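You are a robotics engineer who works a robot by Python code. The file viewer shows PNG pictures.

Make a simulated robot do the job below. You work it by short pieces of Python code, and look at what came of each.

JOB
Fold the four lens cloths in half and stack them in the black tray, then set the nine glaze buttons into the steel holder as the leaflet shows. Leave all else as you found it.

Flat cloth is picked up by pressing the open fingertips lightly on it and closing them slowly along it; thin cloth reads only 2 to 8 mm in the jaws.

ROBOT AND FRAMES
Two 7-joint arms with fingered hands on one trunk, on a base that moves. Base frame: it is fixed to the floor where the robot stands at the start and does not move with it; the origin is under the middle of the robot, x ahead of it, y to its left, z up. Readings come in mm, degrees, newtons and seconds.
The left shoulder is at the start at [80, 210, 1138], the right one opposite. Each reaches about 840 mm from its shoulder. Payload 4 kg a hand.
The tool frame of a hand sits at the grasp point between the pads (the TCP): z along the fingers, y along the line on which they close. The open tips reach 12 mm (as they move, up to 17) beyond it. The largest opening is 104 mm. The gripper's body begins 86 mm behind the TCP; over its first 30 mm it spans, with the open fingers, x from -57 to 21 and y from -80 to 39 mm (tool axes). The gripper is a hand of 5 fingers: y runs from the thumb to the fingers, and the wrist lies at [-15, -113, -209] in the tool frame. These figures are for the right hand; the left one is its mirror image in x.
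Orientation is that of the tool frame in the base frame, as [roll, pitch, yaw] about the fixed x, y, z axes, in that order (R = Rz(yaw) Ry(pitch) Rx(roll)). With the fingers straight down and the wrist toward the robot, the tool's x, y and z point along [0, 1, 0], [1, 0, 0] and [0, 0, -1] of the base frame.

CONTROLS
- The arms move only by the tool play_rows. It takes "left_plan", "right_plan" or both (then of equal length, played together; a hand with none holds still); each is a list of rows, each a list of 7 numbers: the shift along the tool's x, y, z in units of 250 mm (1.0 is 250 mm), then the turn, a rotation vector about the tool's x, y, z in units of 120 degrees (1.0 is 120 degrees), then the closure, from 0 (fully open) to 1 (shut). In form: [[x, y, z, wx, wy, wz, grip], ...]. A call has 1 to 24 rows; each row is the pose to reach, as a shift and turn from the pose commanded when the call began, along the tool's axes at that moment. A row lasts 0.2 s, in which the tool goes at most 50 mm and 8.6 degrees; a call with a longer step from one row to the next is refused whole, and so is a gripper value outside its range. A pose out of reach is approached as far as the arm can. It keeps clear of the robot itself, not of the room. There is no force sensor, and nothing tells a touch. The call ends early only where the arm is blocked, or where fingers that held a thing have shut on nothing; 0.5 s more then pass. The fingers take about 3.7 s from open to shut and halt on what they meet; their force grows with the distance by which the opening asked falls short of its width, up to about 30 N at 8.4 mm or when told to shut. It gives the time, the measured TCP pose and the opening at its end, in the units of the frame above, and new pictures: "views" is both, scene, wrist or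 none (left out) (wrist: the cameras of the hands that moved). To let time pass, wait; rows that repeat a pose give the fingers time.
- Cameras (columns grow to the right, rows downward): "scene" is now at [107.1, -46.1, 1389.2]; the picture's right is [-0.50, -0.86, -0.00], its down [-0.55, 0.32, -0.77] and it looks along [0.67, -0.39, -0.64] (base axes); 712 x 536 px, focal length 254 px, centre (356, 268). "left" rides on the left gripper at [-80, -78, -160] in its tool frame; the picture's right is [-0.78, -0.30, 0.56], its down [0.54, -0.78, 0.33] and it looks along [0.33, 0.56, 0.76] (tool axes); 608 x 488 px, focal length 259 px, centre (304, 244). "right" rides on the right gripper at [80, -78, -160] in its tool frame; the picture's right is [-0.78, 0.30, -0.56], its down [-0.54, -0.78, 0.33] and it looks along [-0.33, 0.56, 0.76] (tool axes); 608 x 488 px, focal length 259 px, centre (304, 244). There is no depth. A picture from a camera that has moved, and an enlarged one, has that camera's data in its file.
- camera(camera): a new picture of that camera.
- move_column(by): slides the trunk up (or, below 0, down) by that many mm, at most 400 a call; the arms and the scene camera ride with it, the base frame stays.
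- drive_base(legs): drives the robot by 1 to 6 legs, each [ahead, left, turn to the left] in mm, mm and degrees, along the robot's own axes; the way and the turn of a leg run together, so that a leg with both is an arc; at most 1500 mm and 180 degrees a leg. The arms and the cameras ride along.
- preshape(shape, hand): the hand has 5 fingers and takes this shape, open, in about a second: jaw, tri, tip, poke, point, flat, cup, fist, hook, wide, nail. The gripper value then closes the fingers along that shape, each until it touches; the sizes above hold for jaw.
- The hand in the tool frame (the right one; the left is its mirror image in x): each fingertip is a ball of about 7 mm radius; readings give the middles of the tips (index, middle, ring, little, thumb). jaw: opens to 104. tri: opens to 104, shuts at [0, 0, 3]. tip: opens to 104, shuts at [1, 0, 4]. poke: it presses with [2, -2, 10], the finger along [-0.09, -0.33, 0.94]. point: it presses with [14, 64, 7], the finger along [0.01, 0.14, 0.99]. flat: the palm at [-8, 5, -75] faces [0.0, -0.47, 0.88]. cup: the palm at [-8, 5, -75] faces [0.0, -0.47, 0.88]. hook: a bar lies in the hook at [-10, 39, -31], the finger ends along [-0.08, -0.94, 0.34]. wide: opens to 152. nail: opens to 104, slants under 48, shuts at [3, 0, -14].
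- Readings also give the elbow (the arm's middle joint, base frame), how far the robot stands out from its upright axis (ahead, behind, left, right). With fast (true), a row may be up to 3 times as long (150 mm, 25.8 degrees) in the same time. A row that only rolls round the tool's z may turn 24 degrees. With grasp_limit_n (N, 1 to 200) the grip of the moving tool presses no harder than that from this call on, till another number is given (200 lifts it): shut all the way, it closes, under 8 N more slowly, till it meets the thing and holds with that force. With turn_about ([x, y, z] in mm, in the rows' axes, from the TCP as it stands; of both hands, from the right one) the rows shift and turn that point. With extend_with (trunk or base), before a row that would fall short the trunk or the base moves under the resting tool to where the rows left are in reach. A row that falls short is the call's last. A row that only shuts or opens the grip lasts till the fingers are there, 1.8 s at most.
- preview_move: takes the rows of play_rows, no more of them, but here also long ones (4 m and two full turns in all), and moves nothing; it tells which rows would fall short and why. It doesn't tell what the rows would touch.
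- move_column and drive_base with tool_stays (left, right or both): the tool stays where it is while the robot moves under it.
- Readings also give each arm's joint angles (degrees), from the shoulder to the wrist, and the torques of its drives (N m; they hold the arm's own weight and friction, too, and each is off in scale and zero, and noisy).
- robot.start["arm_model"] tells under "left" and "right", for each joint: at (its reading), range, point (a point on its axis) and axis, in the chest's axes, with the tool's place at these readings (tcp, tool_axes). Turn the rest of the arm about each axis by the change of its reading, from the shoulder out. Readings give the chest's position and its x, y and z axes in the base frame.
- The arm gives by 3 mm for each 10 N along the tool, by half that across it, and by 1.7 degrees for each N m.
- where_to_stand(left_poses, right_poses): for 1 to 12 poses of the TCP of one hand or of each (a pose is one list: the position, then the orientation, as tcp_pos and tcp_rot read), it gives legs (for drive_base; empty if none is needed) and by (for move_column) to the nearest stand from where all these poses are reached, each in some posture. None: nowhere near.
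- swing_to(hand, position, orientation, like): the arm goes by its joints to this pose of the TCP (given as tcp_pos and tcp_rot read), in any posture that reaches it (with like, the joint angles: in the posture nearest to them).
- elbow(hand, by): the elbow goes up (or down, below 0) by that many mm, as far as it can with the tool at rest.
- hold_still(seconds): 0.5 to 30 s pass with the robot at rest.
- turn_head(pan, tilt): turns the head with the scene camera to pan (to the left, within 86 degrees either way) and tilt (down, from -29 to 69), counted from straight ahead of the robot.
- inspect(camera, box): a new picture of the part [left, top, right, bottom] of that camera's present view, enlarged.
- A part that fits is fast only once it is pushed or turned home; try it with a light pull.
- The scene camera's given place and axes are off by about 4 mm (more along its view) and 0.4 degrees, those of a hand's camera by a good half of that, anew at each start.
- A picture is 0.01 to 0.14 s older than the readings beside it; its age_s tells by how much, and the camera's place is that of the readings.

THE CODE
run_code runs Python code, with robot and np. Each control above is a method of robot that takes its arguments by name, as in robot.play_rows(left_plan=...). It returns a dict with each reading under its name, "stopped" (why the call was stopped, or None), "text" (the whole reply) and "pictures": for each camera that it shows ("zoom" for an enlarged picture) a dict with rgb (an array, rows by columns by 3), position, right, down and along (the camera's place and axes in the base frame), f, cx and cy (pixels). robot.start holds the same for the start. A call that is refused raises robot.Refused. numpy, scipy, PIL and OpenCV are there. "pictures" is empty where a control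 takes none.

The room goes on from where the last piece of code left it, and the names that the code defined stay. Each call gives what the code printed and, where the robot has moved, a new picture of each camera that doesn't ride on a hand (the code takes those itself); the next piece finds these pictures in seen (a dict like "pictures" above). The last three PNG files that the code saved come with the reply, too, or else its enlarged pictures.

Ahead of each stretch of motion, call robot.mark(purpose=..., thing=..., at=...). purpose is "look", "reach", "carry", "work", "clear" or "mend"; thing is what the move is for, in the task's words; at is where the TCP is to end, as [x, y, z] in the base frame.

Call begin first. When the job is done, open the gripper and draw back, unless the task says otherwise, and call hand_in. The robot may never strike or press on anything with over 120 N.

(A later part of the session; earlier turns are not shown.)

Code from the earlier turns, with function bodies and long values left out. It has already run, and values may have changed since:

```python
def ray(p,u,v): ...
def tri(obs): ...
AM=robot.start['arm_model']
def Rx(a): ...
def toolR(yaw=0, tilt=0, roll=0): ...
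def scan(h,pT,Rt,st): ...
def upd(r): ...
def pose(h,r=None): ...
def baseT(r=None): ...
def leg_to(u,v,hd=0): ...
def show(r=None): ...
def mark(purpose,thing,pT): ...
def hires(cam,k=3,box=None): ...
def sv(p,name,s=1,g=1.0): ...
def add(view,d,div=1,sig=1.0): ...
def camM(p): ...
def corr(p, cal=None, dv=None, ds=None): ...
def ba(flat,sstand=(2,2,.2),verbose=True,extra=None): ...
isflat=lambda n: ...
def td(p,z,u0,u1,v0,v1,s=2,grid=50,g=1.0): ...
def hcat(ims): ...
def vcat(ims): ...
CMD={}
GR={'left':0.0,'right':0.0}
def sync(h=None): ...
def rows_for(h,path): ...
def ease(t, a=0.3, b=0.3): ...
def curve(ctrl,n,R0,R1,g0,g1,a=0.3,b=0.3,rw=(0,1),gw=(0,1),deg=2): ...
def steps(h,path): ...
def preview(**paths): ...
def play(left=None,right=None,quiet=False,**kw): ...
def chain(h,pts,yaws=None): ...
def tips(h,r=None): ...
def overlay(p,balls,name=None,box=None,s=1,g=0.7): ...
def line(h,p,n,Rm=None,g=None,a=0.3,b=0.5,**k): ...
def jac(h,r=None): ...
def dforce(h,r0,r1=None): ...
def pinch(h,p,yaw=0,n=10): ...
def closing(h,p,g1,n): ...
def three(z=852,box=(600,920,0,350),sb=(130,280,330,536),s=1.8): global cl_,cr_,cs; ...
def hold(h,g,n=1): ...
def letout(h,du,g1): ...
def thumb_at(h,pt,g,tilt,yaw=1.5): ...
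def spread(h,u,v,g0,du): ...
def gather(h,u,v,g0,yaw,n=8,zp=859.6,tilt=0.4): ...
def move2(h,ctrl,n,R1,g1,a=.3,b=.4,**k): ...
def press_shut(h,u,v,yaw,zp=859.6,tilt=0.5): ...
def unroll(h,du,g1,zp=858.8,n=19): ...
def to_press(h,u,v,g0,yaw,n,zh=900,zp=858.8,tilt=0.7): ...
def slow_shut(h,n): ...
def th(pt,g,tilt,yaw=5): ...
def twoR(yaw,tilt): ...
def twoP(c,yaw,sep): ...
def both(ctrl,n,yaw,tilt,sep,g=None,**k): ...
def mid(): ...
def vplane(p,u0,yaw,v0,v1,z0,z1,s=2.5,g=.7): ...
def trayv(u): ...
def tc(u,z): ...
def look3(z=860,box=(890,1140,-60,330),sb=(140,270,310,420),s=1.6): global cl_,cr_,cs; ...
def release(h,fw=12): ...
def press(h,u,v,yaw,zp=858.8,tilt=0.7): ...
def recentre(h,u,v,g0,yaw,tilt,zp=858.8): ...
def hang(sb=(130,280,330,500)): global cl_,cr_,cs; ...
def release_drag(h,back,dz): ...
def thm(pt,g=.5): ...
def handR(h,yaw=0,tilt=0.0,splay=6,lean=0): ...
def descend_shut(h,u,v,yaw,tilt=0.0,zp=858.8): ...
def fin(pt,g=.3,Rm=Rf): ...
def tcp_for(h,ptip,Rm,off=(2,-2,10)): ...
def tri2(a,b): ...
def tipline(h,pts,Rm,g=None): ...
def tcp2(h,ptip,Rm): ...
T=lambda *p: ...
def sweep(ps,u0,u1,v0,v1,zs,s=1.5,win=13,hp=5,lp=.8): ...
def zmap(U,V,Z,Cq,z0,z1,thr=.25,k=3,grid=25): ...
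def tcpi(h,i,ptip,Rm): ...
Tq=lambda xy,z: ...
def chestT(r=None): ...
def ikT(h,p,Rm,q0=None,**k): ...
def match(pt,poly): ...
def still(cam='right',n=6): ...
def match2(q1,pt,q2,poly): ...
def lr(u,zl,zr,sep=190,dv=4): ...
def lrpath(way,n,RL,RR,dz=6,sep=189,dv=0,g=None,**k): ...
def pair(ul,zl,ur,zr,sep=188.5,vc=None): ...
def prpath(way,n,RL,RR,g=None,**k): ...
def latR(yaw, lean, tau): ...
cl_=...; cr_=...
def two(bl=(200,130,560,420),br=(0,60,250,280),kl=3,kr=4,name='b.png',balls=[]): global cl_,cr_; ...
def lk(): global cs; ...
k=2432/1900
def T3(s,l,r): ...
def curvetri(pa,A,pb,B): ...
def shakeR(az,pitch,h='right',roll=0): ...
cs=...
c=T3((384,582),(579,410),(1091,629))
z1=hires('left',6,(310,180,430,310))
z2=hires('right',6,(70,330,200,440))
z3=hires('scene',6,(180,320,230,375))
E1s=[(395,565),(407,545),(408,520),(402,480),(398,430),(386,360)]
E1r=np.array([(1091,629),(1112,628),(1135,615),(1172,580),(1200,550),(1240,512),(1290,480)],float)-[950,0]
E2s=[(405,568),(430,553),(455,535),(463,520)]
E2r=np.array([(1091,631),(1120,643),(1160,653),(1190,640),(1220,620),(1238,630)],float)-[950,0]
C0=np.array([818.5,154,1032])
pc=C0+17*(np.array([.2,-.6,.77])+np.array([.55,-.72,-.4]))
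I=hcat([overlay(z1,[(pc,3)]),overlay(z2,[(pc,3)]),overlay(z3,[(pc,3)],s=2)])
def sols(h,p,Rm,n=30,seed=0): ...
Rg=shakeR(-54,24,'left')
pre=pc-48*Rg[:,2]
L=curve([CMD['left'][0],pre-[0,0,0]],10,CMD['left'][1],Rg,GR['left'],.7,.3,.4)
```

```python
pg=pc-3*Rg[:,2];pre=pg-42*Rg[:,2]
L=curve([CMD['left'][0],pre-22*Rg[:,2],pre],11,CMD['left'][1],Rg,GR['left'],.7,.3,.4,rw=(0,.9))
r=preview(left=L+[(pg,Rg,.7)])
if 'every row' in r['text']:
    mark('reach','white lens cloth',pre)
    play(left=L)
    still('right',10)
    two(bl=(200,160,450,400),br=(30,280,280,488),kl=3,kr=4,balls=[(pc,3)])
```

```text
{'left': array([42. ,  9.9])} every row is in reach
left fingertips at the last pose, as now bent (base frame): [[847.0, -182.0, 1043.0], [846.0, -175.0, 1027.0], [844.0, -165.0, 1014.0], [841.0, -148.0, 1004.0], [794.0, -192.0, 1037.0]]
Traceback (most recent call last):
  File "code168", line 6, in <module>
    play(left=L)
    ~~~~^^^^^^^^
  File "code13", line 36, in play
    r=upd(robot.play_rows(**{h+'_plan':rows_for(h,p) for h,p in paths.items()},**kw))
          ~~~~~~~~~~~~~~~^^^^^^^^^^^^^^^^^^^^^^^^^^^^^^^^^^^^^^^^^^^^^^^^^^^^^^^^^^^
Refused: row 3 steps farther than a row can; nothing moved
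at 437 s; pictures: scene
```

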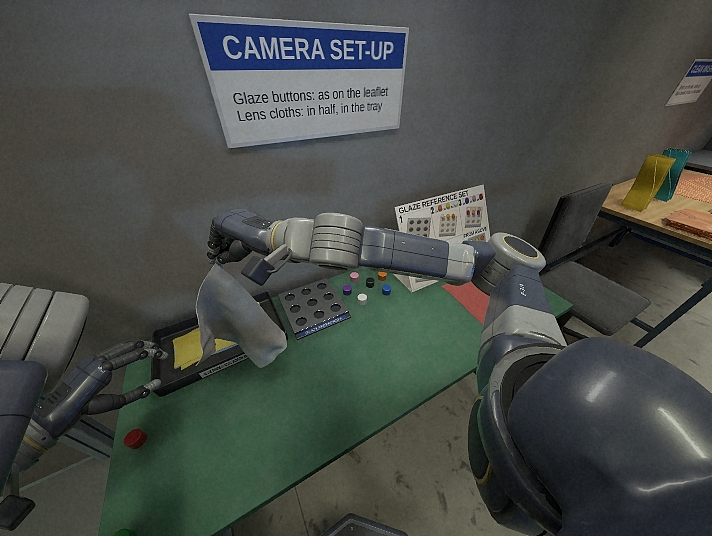

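```python
L=curve([CMD['left'][0],pre-22*Rg[:,2],pre],14,CMD['left'][1],Rg,GR['left'],.7,.3,.4,rw=(0,.95))
r=preview(left=L)
if 'every row' in r['text']:
    mark('reach','white lens cloth',pre)
    play(left=L)
    still('right',10)
    two(bl=(200,160,450,400),br=(30,280,280,488),kl=3,kr=4,balls=[(pc,3)])
```

```text
{'left': array([6.1, 7.4])} every row is in reach
left fingertips at the last pose, as now bent (base frame): [[838.0, -145.0, 1060.0], [836.0, -138.0, 1044.0], [835.0, -128.0, 1031.0], [831.0, -111.0, 1021.0], [785.0, -155.0, 1054.0]]
t 441.9 stopped None base [330.8  43.6   2.1] chest z 1240.3
left [ 806.5  163.3 1055.6] rot [-63.6 -20.9  31.6] gap 31.3 elbow [ 490.6  -21.1 1171. ] q [-71.5, 74.9, 117.1, 128.9, 12.1, -77.7, -22.1]
    tips [[-6.3, 23.1, 4.1], [10.5, 23.4, 4.9], [27.0, 22.3, -1.0], [41.9, 26.2, -12.2], [-0.1, -24.1, 2.6]] tq [0.25, 11.47, -3.64, 3.62, 1.43, 0.0, 0.05]
right [ 872.    49.  1215.3] rot [ 23.8 -35.7  30.9] gap 0.0 elbow [ 619.9 -384.  1212. ] q [46.6, 85.6, -74.3, 112.7, 44.6, -39.8, 58.0]
    tips [[8.0, 4.1, 5.1], [-11.0, -0.7, 4.3], [-27.5, 0.2, 0.1], [-43.6, 2.0, -11.5], [-0.8, -0.4, 1.8]] tq [0.55, 8.66, 4.13, 0.22, -0.44, 0.76, -0.08]
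left err [-0.6 -1.6 -1. ] [ 0.2 -0.2 -0.2]
0
at 442 s; pictures: scene, b.png
```

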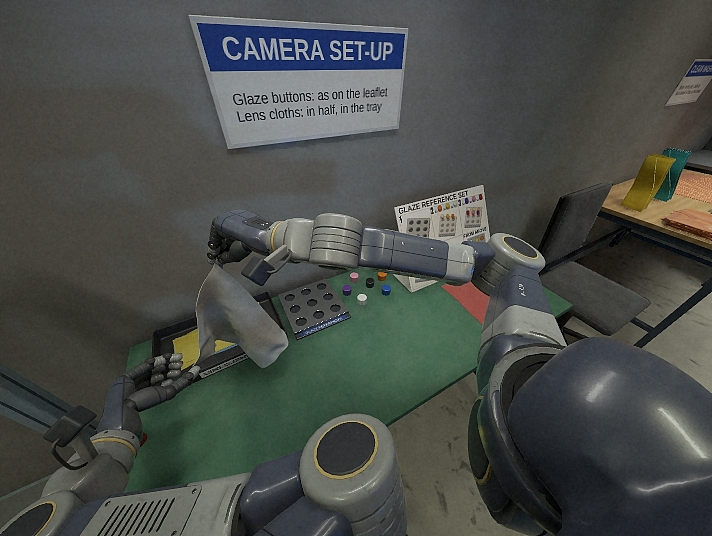

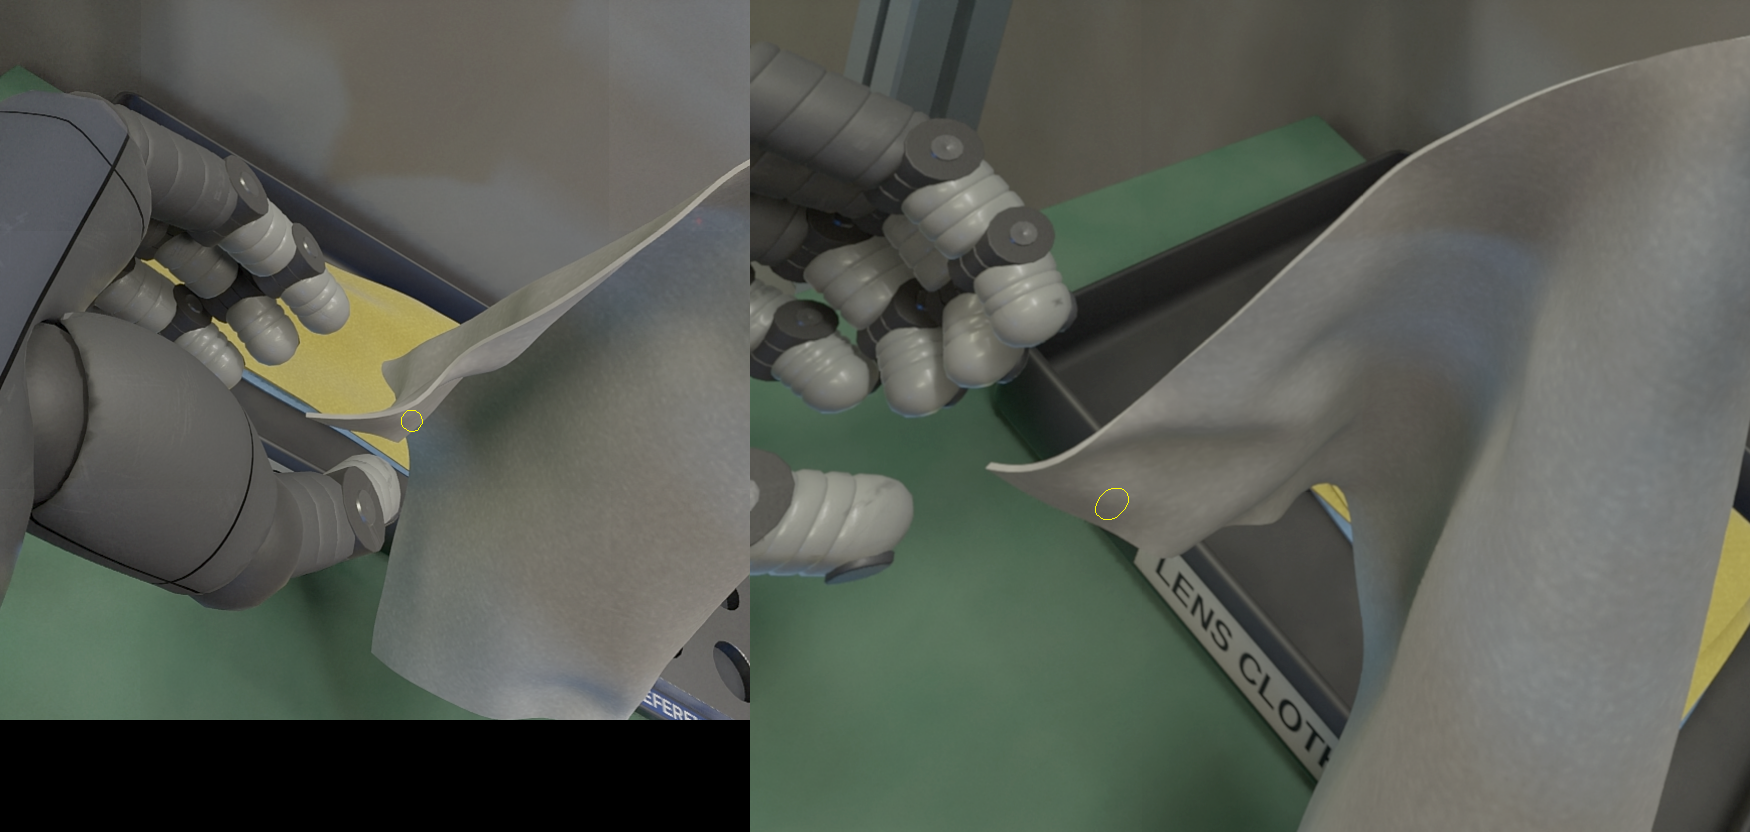

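```python
pg2=pg+np.array([.5,1,0])+1.5*Rg[:,1]
L=curve([pre,pg2],6,Rg,Rg,.7,.73,.3,.45)+[(pg2,Rg,1)]*2
mark('reach','white lens cloth',pg2)
play(left=L)
still('right',10)
two(bl=(200,160,450,400),br=(30,280,280,488),kl=3,kr=4)
print(np.linalg.norm(CMD['left'][0]-CMD['right'][0]))
```

```text
t 445.4 stopped None base [330.8  43.6   2.1] chest z 1240.3
left [ 830.7  134.1 1039.1] rot [-63.7 -20.8  31.5] gap 0.0 elbow [ 475.3  -26.1 1177. ] q [-74.7, 75.9, 117.6, 122.4, 12.8, -68.2, -23.8]
    tips [[-6.3, 1.4, 4.1], [12.9, 2.5, 4.9], [26.5, -0.2, 1.2], [42.6, 2.6, -12.3], [3.5, -1.5, 2.8]] tq [0.61, 11.11, -3.78, 4.01, 1.44, -0.02, 0.07]
right [ 871.8   49.  1215.3] rot [ 23.8 -35.7  30.9] gap 0.0 elbow [ 619.9 -384.  1212. ] q [46.6, 85.6, -74.3, 112.8, 44.6, -39.8, 58.0]
    tips [[8.0, 4.1, 5.1], [-11.0, -0.7, 4.3], [-27.5, 0.2, 0.1], [-43.6, 2.0, -11.5], [-0.8, -0.4, 1.8]] tq [0.04, 8.24, 4.06, 0.12, -0.45, 0.84, -0.13]
left err [-0.6 -1.6 -0.4] [ 0.2 -0.2 -0.3]
1534 20295 1943 30 245 6898 34605 2298 0 199.46509207867038
at 450 s; pictures: scene, b.png
```

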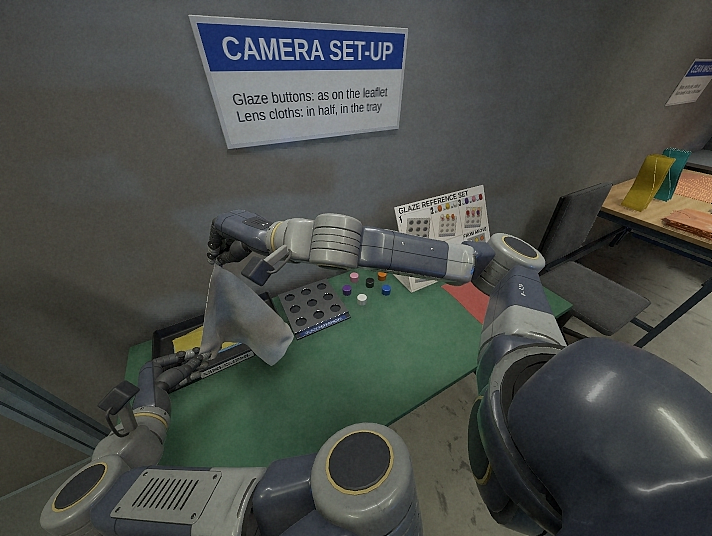

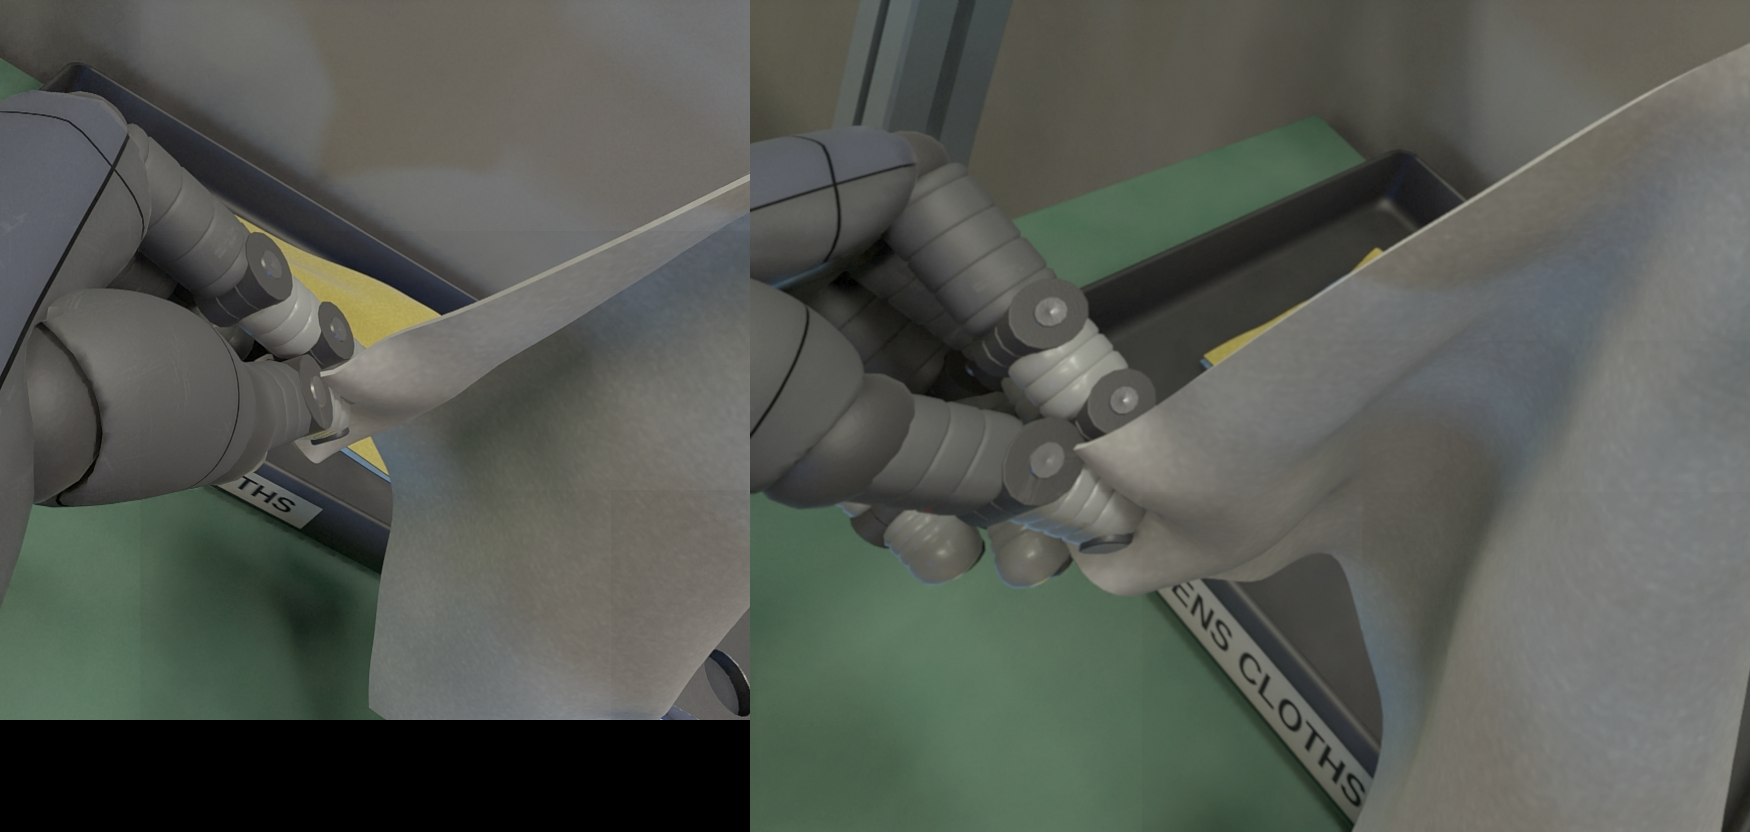

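```python
SEP=200
a,b=pair(868,1108,876.4,1108,sep=SEP)
L=curve([CMD['left'][0],(845,200,1075),a],18,CMD['left'][1],toolR(-5,34,0),1,1,.25,.45)
R_=curve([CMD['right'][0],(874,32,1160),b],18,CMD['right'][1],toolR(8,34,0),1,1,.25,.45)
r=preview(left=L,right=R_);print([round(np.linalg.norm(x[0]-y[0])) for x,y in zip(L,R_)])
if 'every row' in r['text']:
    mark('carry','white lens cloth',(a+b)/2)
    play(left=L,right=R_)
    still('right',12)
    hang(sb=(100,240,340,520))
```

```text
{'left': array([8.7, 4.8]), 'right': array([7.8, 2.1])} every row is in reach
left fingertips at the last pose, as now bent (base frame): [[890.0, -117.0, 1105.0], [901.0, -100.0, 1104.0], [902.0, -85.0, 1106.0], [905.0, -69.0, 1119.0], [892.0, -106.0, 1104.0]]
right fingertips at the last pose, as now bent (base frame): [[833.0, -293.0, 1107.0], [823.0, -309.0, 1104.0], [818.0, -325.0, 1108.0], [810.0, -339.0, 1119.0], [826.0, -299.0, 1106.0]]
[198, 194, 190, 186, 183, 180, 179, 178, 178, 180, 182, 185, 188, 191, 195, 197, 199, 200]
t 454.4 stopped None base [330.8  43.6   2.1] chest z 1239.0
left [ 867.5  226.7 1107.7] rot [ -1.5 -34.4  -4.8] gap 0.0 elbow [ 518.2   34.  1075. ] q [-61.0, 57.6, 76.9, 123.0, -8.6, -73.6, -53.5]
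    tips [[-7.0, 3.6, 4.4], [13.1, 4.0, 6.3], [26.5, -0.2, 1.2], [42.6, 2.6, -12.3], [3.5, 3.4, 2.3]] tq [0.11, 10.67, -3.72, 4.23, 1.05, 1.01, -0.01]
right [ 876.4   27.7 1107.9] rot [  2.4 -33.8   7.9] gap 0.0 elbow [ 670.4 -313.3 1174. ] q [29.6, 77.7, -86.9, 115.5, 10.7, -82.2, 78.6]
    tips [[8.0, 4.1, 5.1], [-11.3, -0.3, 4.2], [-27.5, 0.2, 0.1], [-43.6, 2.0, -11.5], [0.0, 0.4, 2.3]] tq [-0.31, 8.33, 3.14, 1.58, -1.12, 0.04, -0.04]
left err [-0.5 -1.2 -0.3] [-0.  -0.4 -0. ]
right err [-0.  -0.4 -0.1] [-0.   0.1  0.1]
588 17642 47279 27560 27944 0
at 455 s; pictures: scene, a.png, b.png
```

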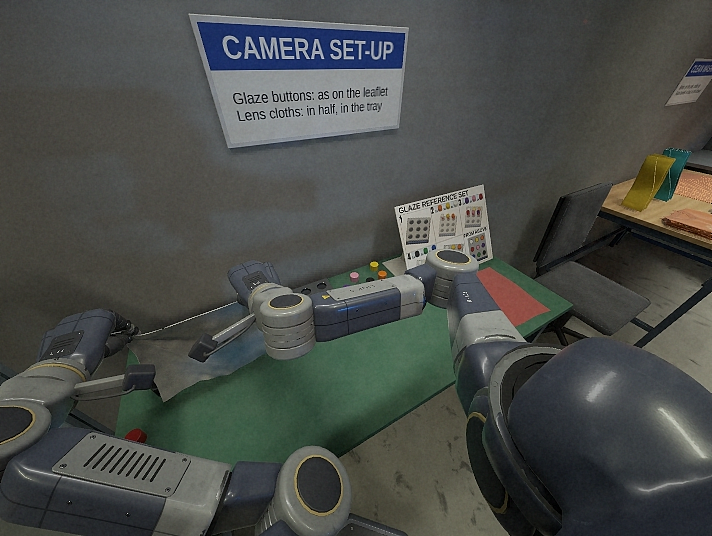

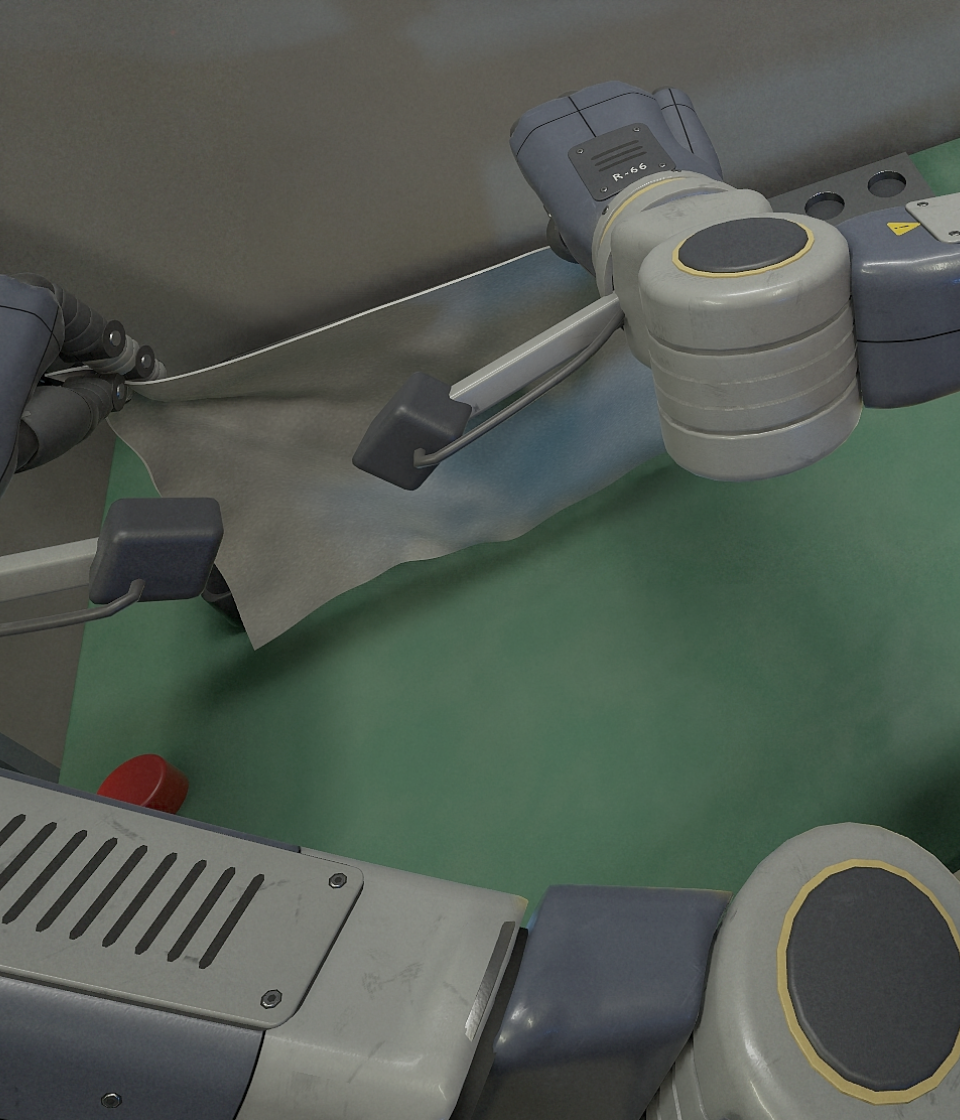

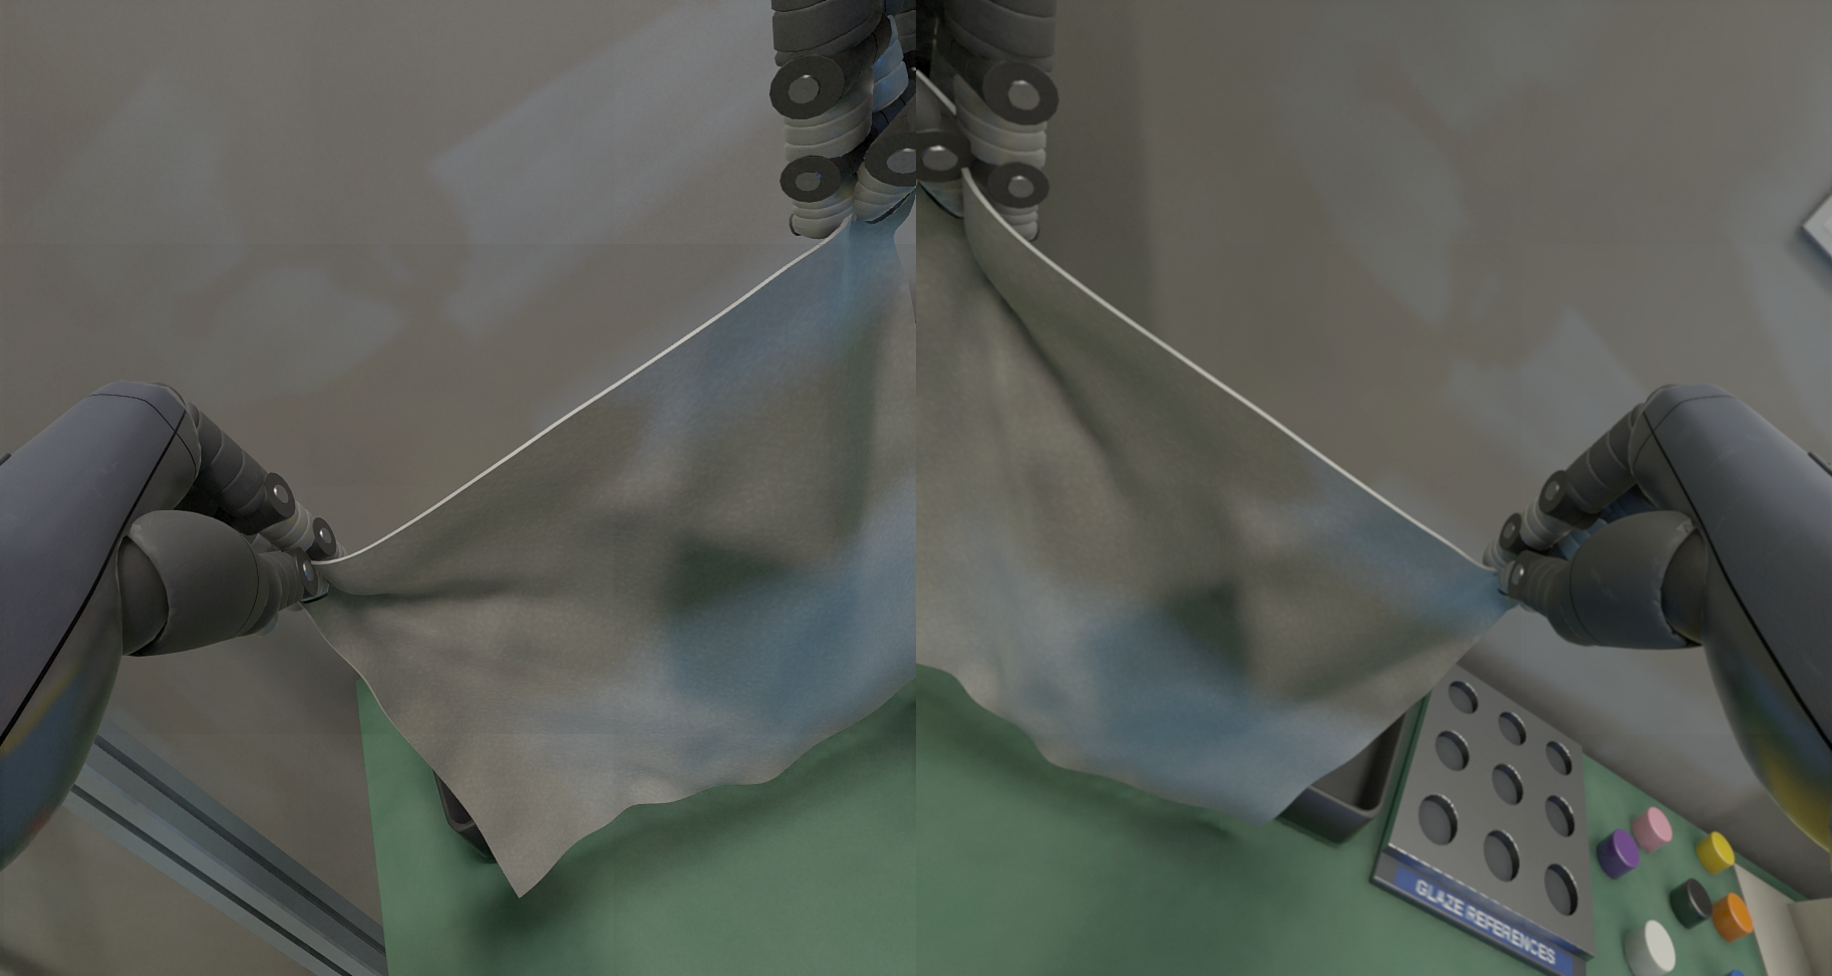

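```python
print('BL',tri([(corr(cs),256,649),(corr(cl_),520+300,897)]))
zl=hires('left',2);zr=cr_
sv(zl,'c.png',g=.7)
print('BR on u',[ (lambda o,d:o+d*(u-o[0])/d[0])(*ray(corr(cr_),1264-916,826)) for u in (865,875,885)])
for t in curvetri(corr(cl_),np.array([(420,523),(560,423),(700,327),(800,257)])+[300,0],corr(cr_),np.array([(965,172),(985,205),(1030,247),(1100,300),(1250,400),(1400,505),(1480,565)],float)-[916,0]): print('top',t)
print('kink',tri2((632,805),(955,675)),tri2((765,783),(1052,763)))
```

```text
BL (array([859.7, 260.2, 905.5]), [0.0, 0.0])
BR on u [array([865. ,  36. , 935.7]), array([875. ,  32.9, 918.8]), array([885. ,  29.7, 901.8])]
top (array([ 293.7,  102.9, 1428.4]), [0.0, 0.0])
top (array([1493.6,    1.6,  762.8]), [0.0, 0.0])
top (array([1016. ,    9.7, 1026.9]), [0.0, 0.0])
top (array([ 893.7,   36.1, 1094.8]), [0.2, 0.2])
kink (array([895.1, 194.2, 875.8]), [0.8, 0.8]) (array([887.3, 133.5, 863.2]), [0.9, 0.9])
at 455 s; pictures: c.png
```

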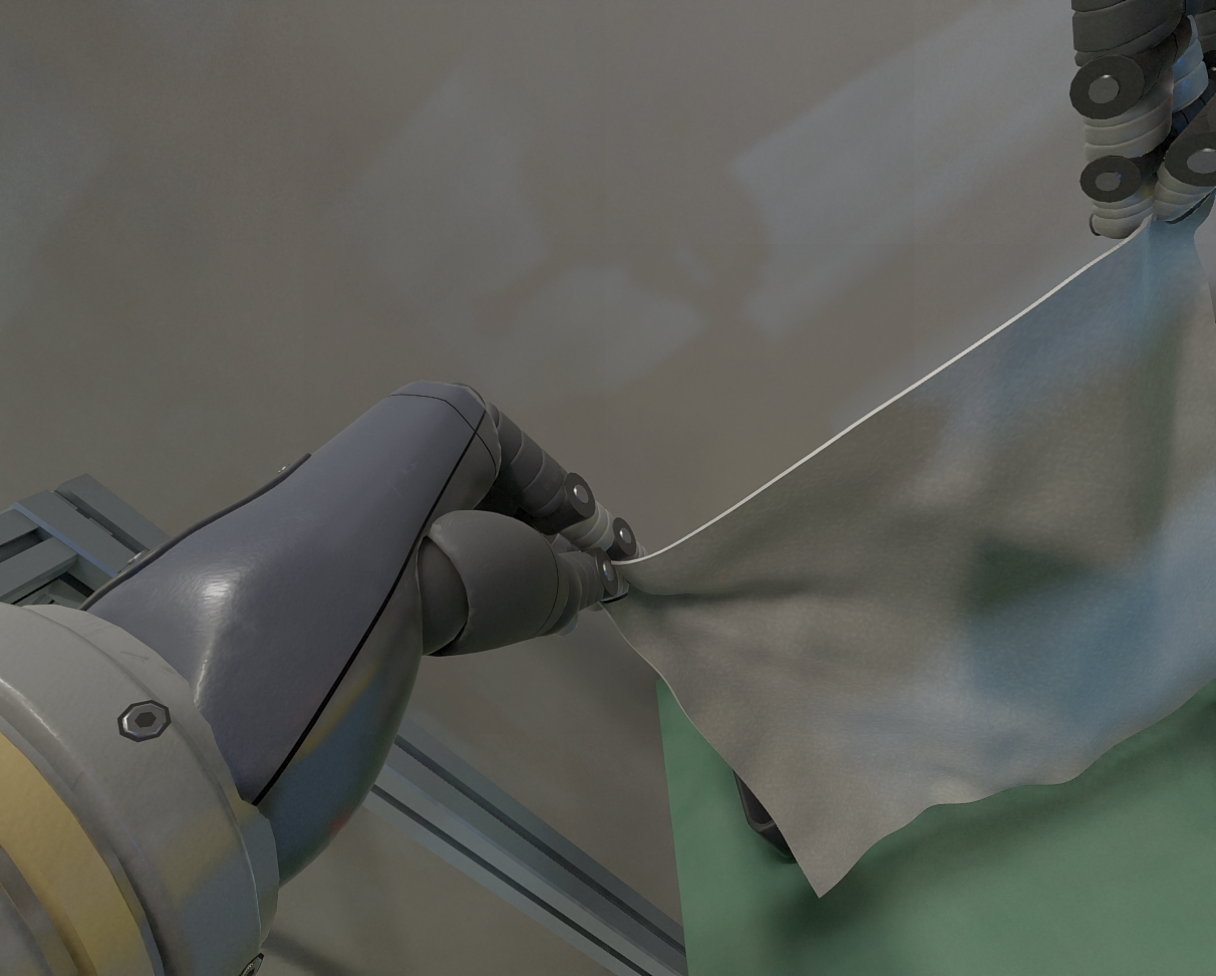

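```python
def w2(u,z,dz=20,du=8): return (u-du/2,z-dz/2,u+du/2,z+dz/2,SEP)
pth=prpath([w2(915,1104),w2(985,1074),w2(1035,1050),w2(1062,1042)],20,toolR(-5,12,0),toolR(8,12,0),a=.25,b=.45)
r=preview(**pth);print([round(np.linalg.norm(x[0]-y[0])) for x,y in zip(pth['left'],pth['right'])])
if 'every row' in r['text']:
    mark('carry','white lens cloth',(1062,trayv(1062),1042))
    play(**pth)
    still('right',12)
    look3(z=862,box=(880,1140,-60,330))
```

```text
{'left': array([13.2,  1.3]), 'right': array([12.9,  1.3])} every row is in reach
left fingertips at the last pose, as now bent (base frame): [[1071.0, -181.0, 1028.0], [1080.0, -163.0, 1027.0], [1081.0, -148.0, 1031.0], [1088.0, -134.0, 1044.0], [1074.0, -171.0, 1031.0]]
right fingertips at the last pose, as now bent (base frame): [[1011.0, -355.0, 1048.0], [1002.0, -371.0, 1048.0], [998.0, -387.0, 1052.0], [993.0, -402.0, 1064.0], [1005.0, -361.0, 1050.0]]
[200, 200, 200, 200, 200, 200, 200, 200, 200, 200, 200, 200, 200, 200, 200, 200, 200, 200, 200, 200]
t 459.9 stopped None base [330.8  43.6   2.1] chest z 1238.9
left [1057.6  234.6 1032.1] rot [ -0.3 -12.2  -4.9] gap 0.0 elbow [ 649.4  109.9 1148. ] q [-29.7, 73.8, 67.0, 61.2, -36.3, -59.9, -37.7]
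    tips [[-7.0, 3.6, 4.4], [13.1, 4.0, 6.3], [26.5, -0.2, 1.2], [42.6, 2.6, -12.3], [2.5, 4.0, 1.2]] tq [0.51, 19.45, -3.85, 4.94, 0.56, 1.04, -0.02]
right [1066.3   36.6 1051.9] rot [  1.1 -12.3   8.1] gap 0.0 elbow [ 711.6 -224.8 1200.9] q [10.7, 83.5, -78.4, 54.4, 45.5, -56.8, 44.8]
    tips [[8.0, 4.1, 5.1], [-11.3, -0.3, 4.2], [-27.5, 0.2, 0.1], [-43.6, 2.0, -11.5], [-0.7, 1.7, 2.3]] tq [0.71, 13.86, 3.3, 1.41, -0.64, 0.5, -0.07]
left err [-0.4 -0.8  0.1] [ 0.2 -0.2  0.1]
right err [ 0.3 -0.  -0.1] [ 0.2 -0.3  0.2]
1148 0
at 460 s; pictures: scene, a.png, b.png
```

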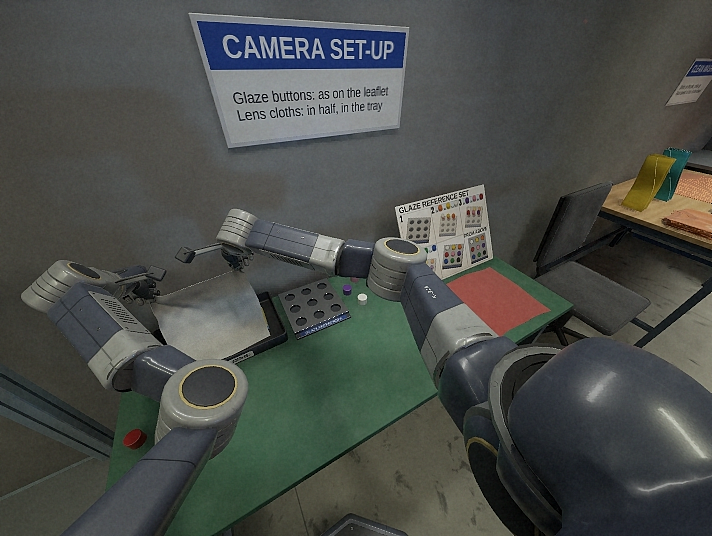

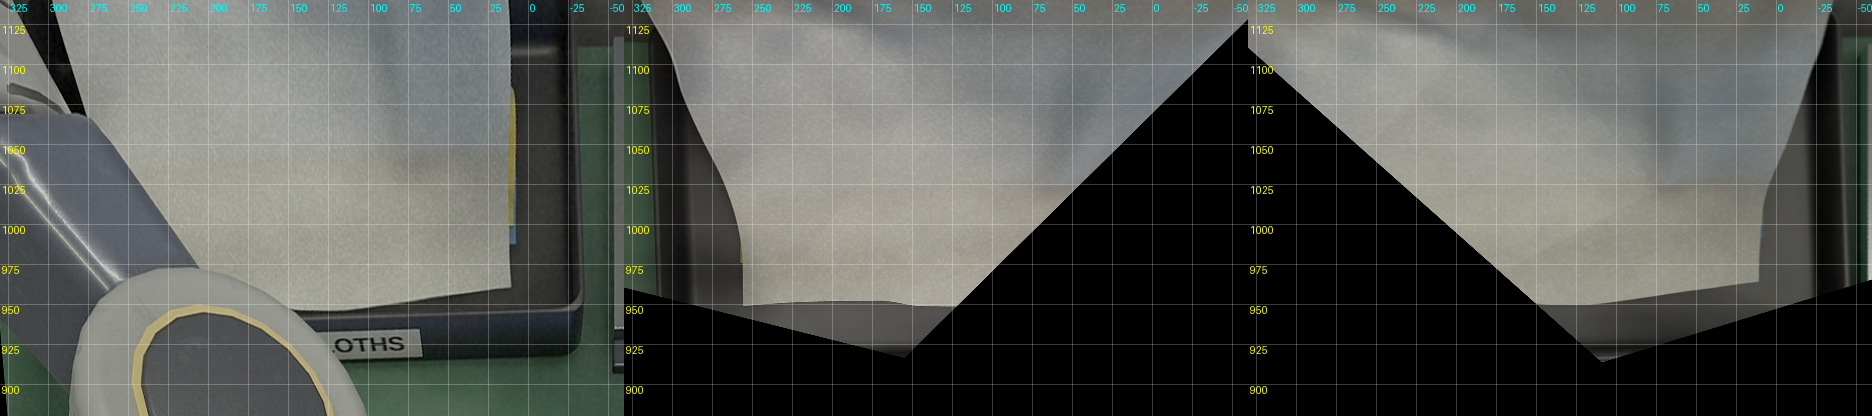

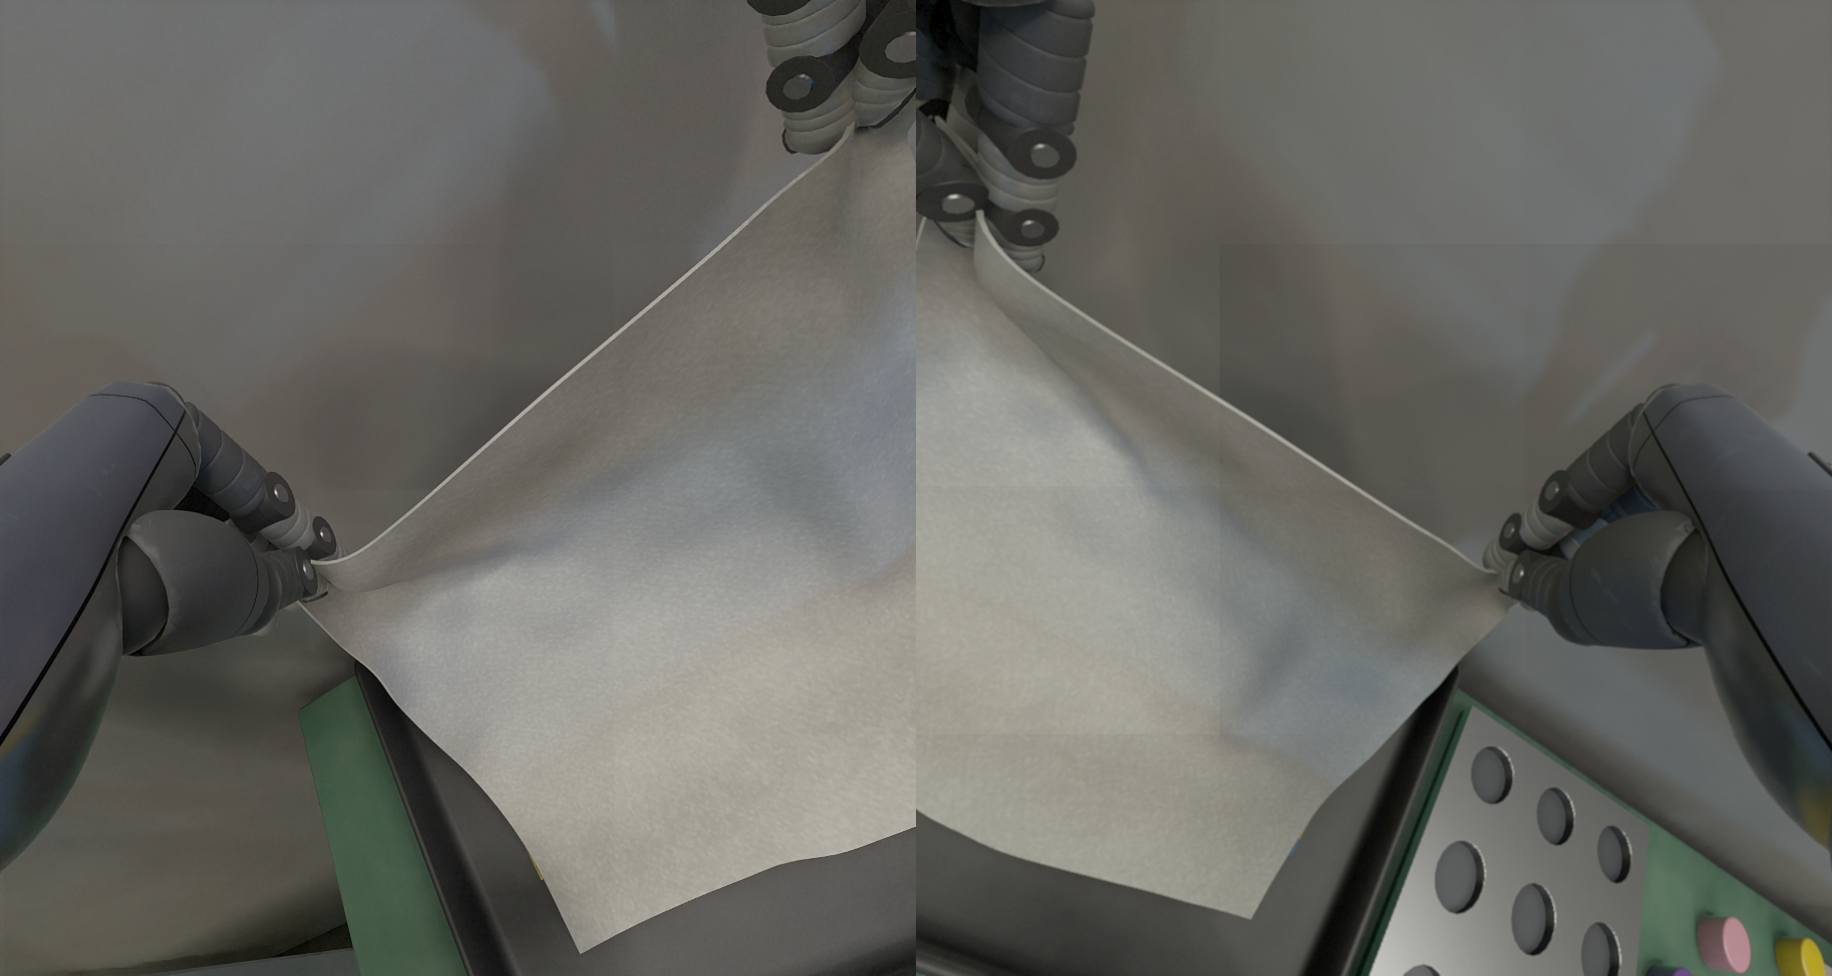

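```python
W=[(1076,1000,1086,1025,SEP),(1086,948,1097,982,SEP),(1052,932,1056,957,SEP),(1021,912,1014,923,SEP)]
pth=prpath(W,22,toolR(-5,20,0),toolR(8,20,0),a=.2,b=.3,rw=(.1,.8))
r=preview(**pth)
for x,y in list(zip(pth['left'],pth['right']))[::2]: print(x[0],y[0],round(np.linalg.norm(x[0]-y[0]),1))
```

```text
{'left': array([8.5, 0.6]), 'right': array([9.4, 0.6])} every row is in reach
left fingertips at the last pose, as now bent (base frame): [[1037.0, -169.0, 909.0], [1046.0, -151.0, 908.0], [1046.0, -136.0, 911.0], [1052.0, -121.0, 924.0], [1040.0, -160.0, 912.0]]
right fingertips at the last pose, as now bent (base frame): [[963.0, -338.0, 920.0], [954.0, -354.0, 919.0], [948.0, -370.0, 923.0], [942.0, -385.0, 935.0], [957.0, -345.0, 922.0]]
[1059.2  235.5 1029.8] [1067.7   36.7 1049.7] 200.0
[1064.8  235.6 1019.3] [1075.    37.1 1039. ] 199.7
[1071.7  235.7 1004.2] [1084.1   37.7 1023.1] 199.3
[1077.5  235.8  988.1] [1090.9   38.2 1005.6] 198.8
[1081.4  235.7  971.6] [1091.6   38.5  987.1] 198.2
[1081.2  235.6  954.7] [1080.6   37.9  972.3] 198.5
[1071.4  235.3  941.3] [1065.   37.  962.] 199.5
[1056.2  234.9  933.4] [1049.8   36.2  951. ] 199.6
[1041.8  234.5  925. ] [1035.1   35.4  939.8] 199.8
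[1029.8  234.2  917.6] [1022.9   34.8  930.2] 199.9
[1022.5  234.   913. ] [1015.5   34.4  924.2] 200.0
at 460 s; pictures: scene
```

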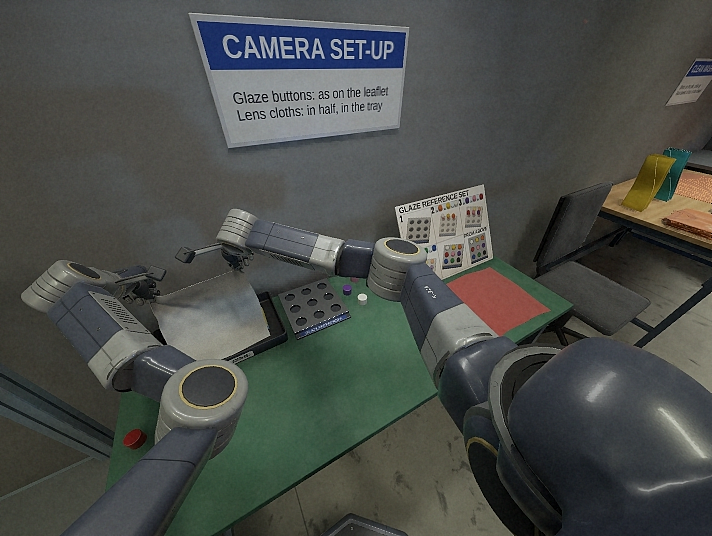

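```python
W=[(1076,1000,1086,1025,SEP),(1088,946,1099,980,SEP),(1056,932,1060,956,SEP),(1028,914,1022,925,SEP)]
pth=prpath(W,20,toolR(-5,20,0),toolR(8,20,0),a=.2,b=.3,rw=(.1,.8))
r=preview(**pth)
if 'every row' in r['text']:
    mark('work','white lens cloth',(1025,trayv(1025),920))
    play(**pth)
    still('right',12)
    look3(z=872,box=(900,1140,-60,330))
```

```text
{'left': array([9.1, 0.7]), 'right': array([10. ,  0.7])} every row is in reach
left fingertips at the last pose, as now bent (base frame): [[1043.0, -171.0, 911.0], [1052.0, -154.0, 910.0], [1053.0, -138.0, 913.0], [1059.0, -123.0, 926.0], [1046.0, -162.0, 914.0]]
right fingertips at the last pose, as now bent (base frame): [[970.0, -341.0, 922.0], [961.0, -357.0, 921.0], [956.0, -372.0, 925.0], [950.0, -387.0, 937.0], [965.0, -348.0, 924.0]]
t 464.6 stopped None base [330.8  43.6   2.1] chest z 1239.2
left [1028.   233.6  913.9] rot [ -0.7 -19.9  -4.9] gap 0.0 elbow [ 593.7  103.9 1064. ] q [-36.9, 55.3, 74.7, 68.4, -11.5, -45.4, -51.6]
    tips [[-7.0, 3.6, 4.4], [13.1, 4.0, 6.3], [26.5, -0.2, 1.2], [42.6, 2.6, -12.3], [2.5, 4.0, 1.2]] tq [0.7, 15.97, -3.74, 5.87, 0.78, 0.99, 0.0]
right [1022.2   34.5  924.8] rot [  1.5 -19.9   7.9] gap 0.0 elbow [ 676.4 -252.8 1113. ] q [17.8, 65.3, -87.2, 67.2, 14.6, -48.6, 67.9]
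    tips [[8.0, 4.1, 5.1], [-11.3, -0.3, 4.2], [-27.5, 0.2, 0.1], [-43.6, 2.0, -11.5], [-0.7, 1.7, 2.3]] tq [0.21, 12.19, 3.78, 2.28, -0.56, 0.32, -0.19]
left err [-0.  -0.6 -0.1] [0.2 0.1 0.1]
right err [ 0.2 -0.2 -0.2] [0.1 0.1 0. ]
0
at 465 s; pictures: scene, a.png, b.png
```

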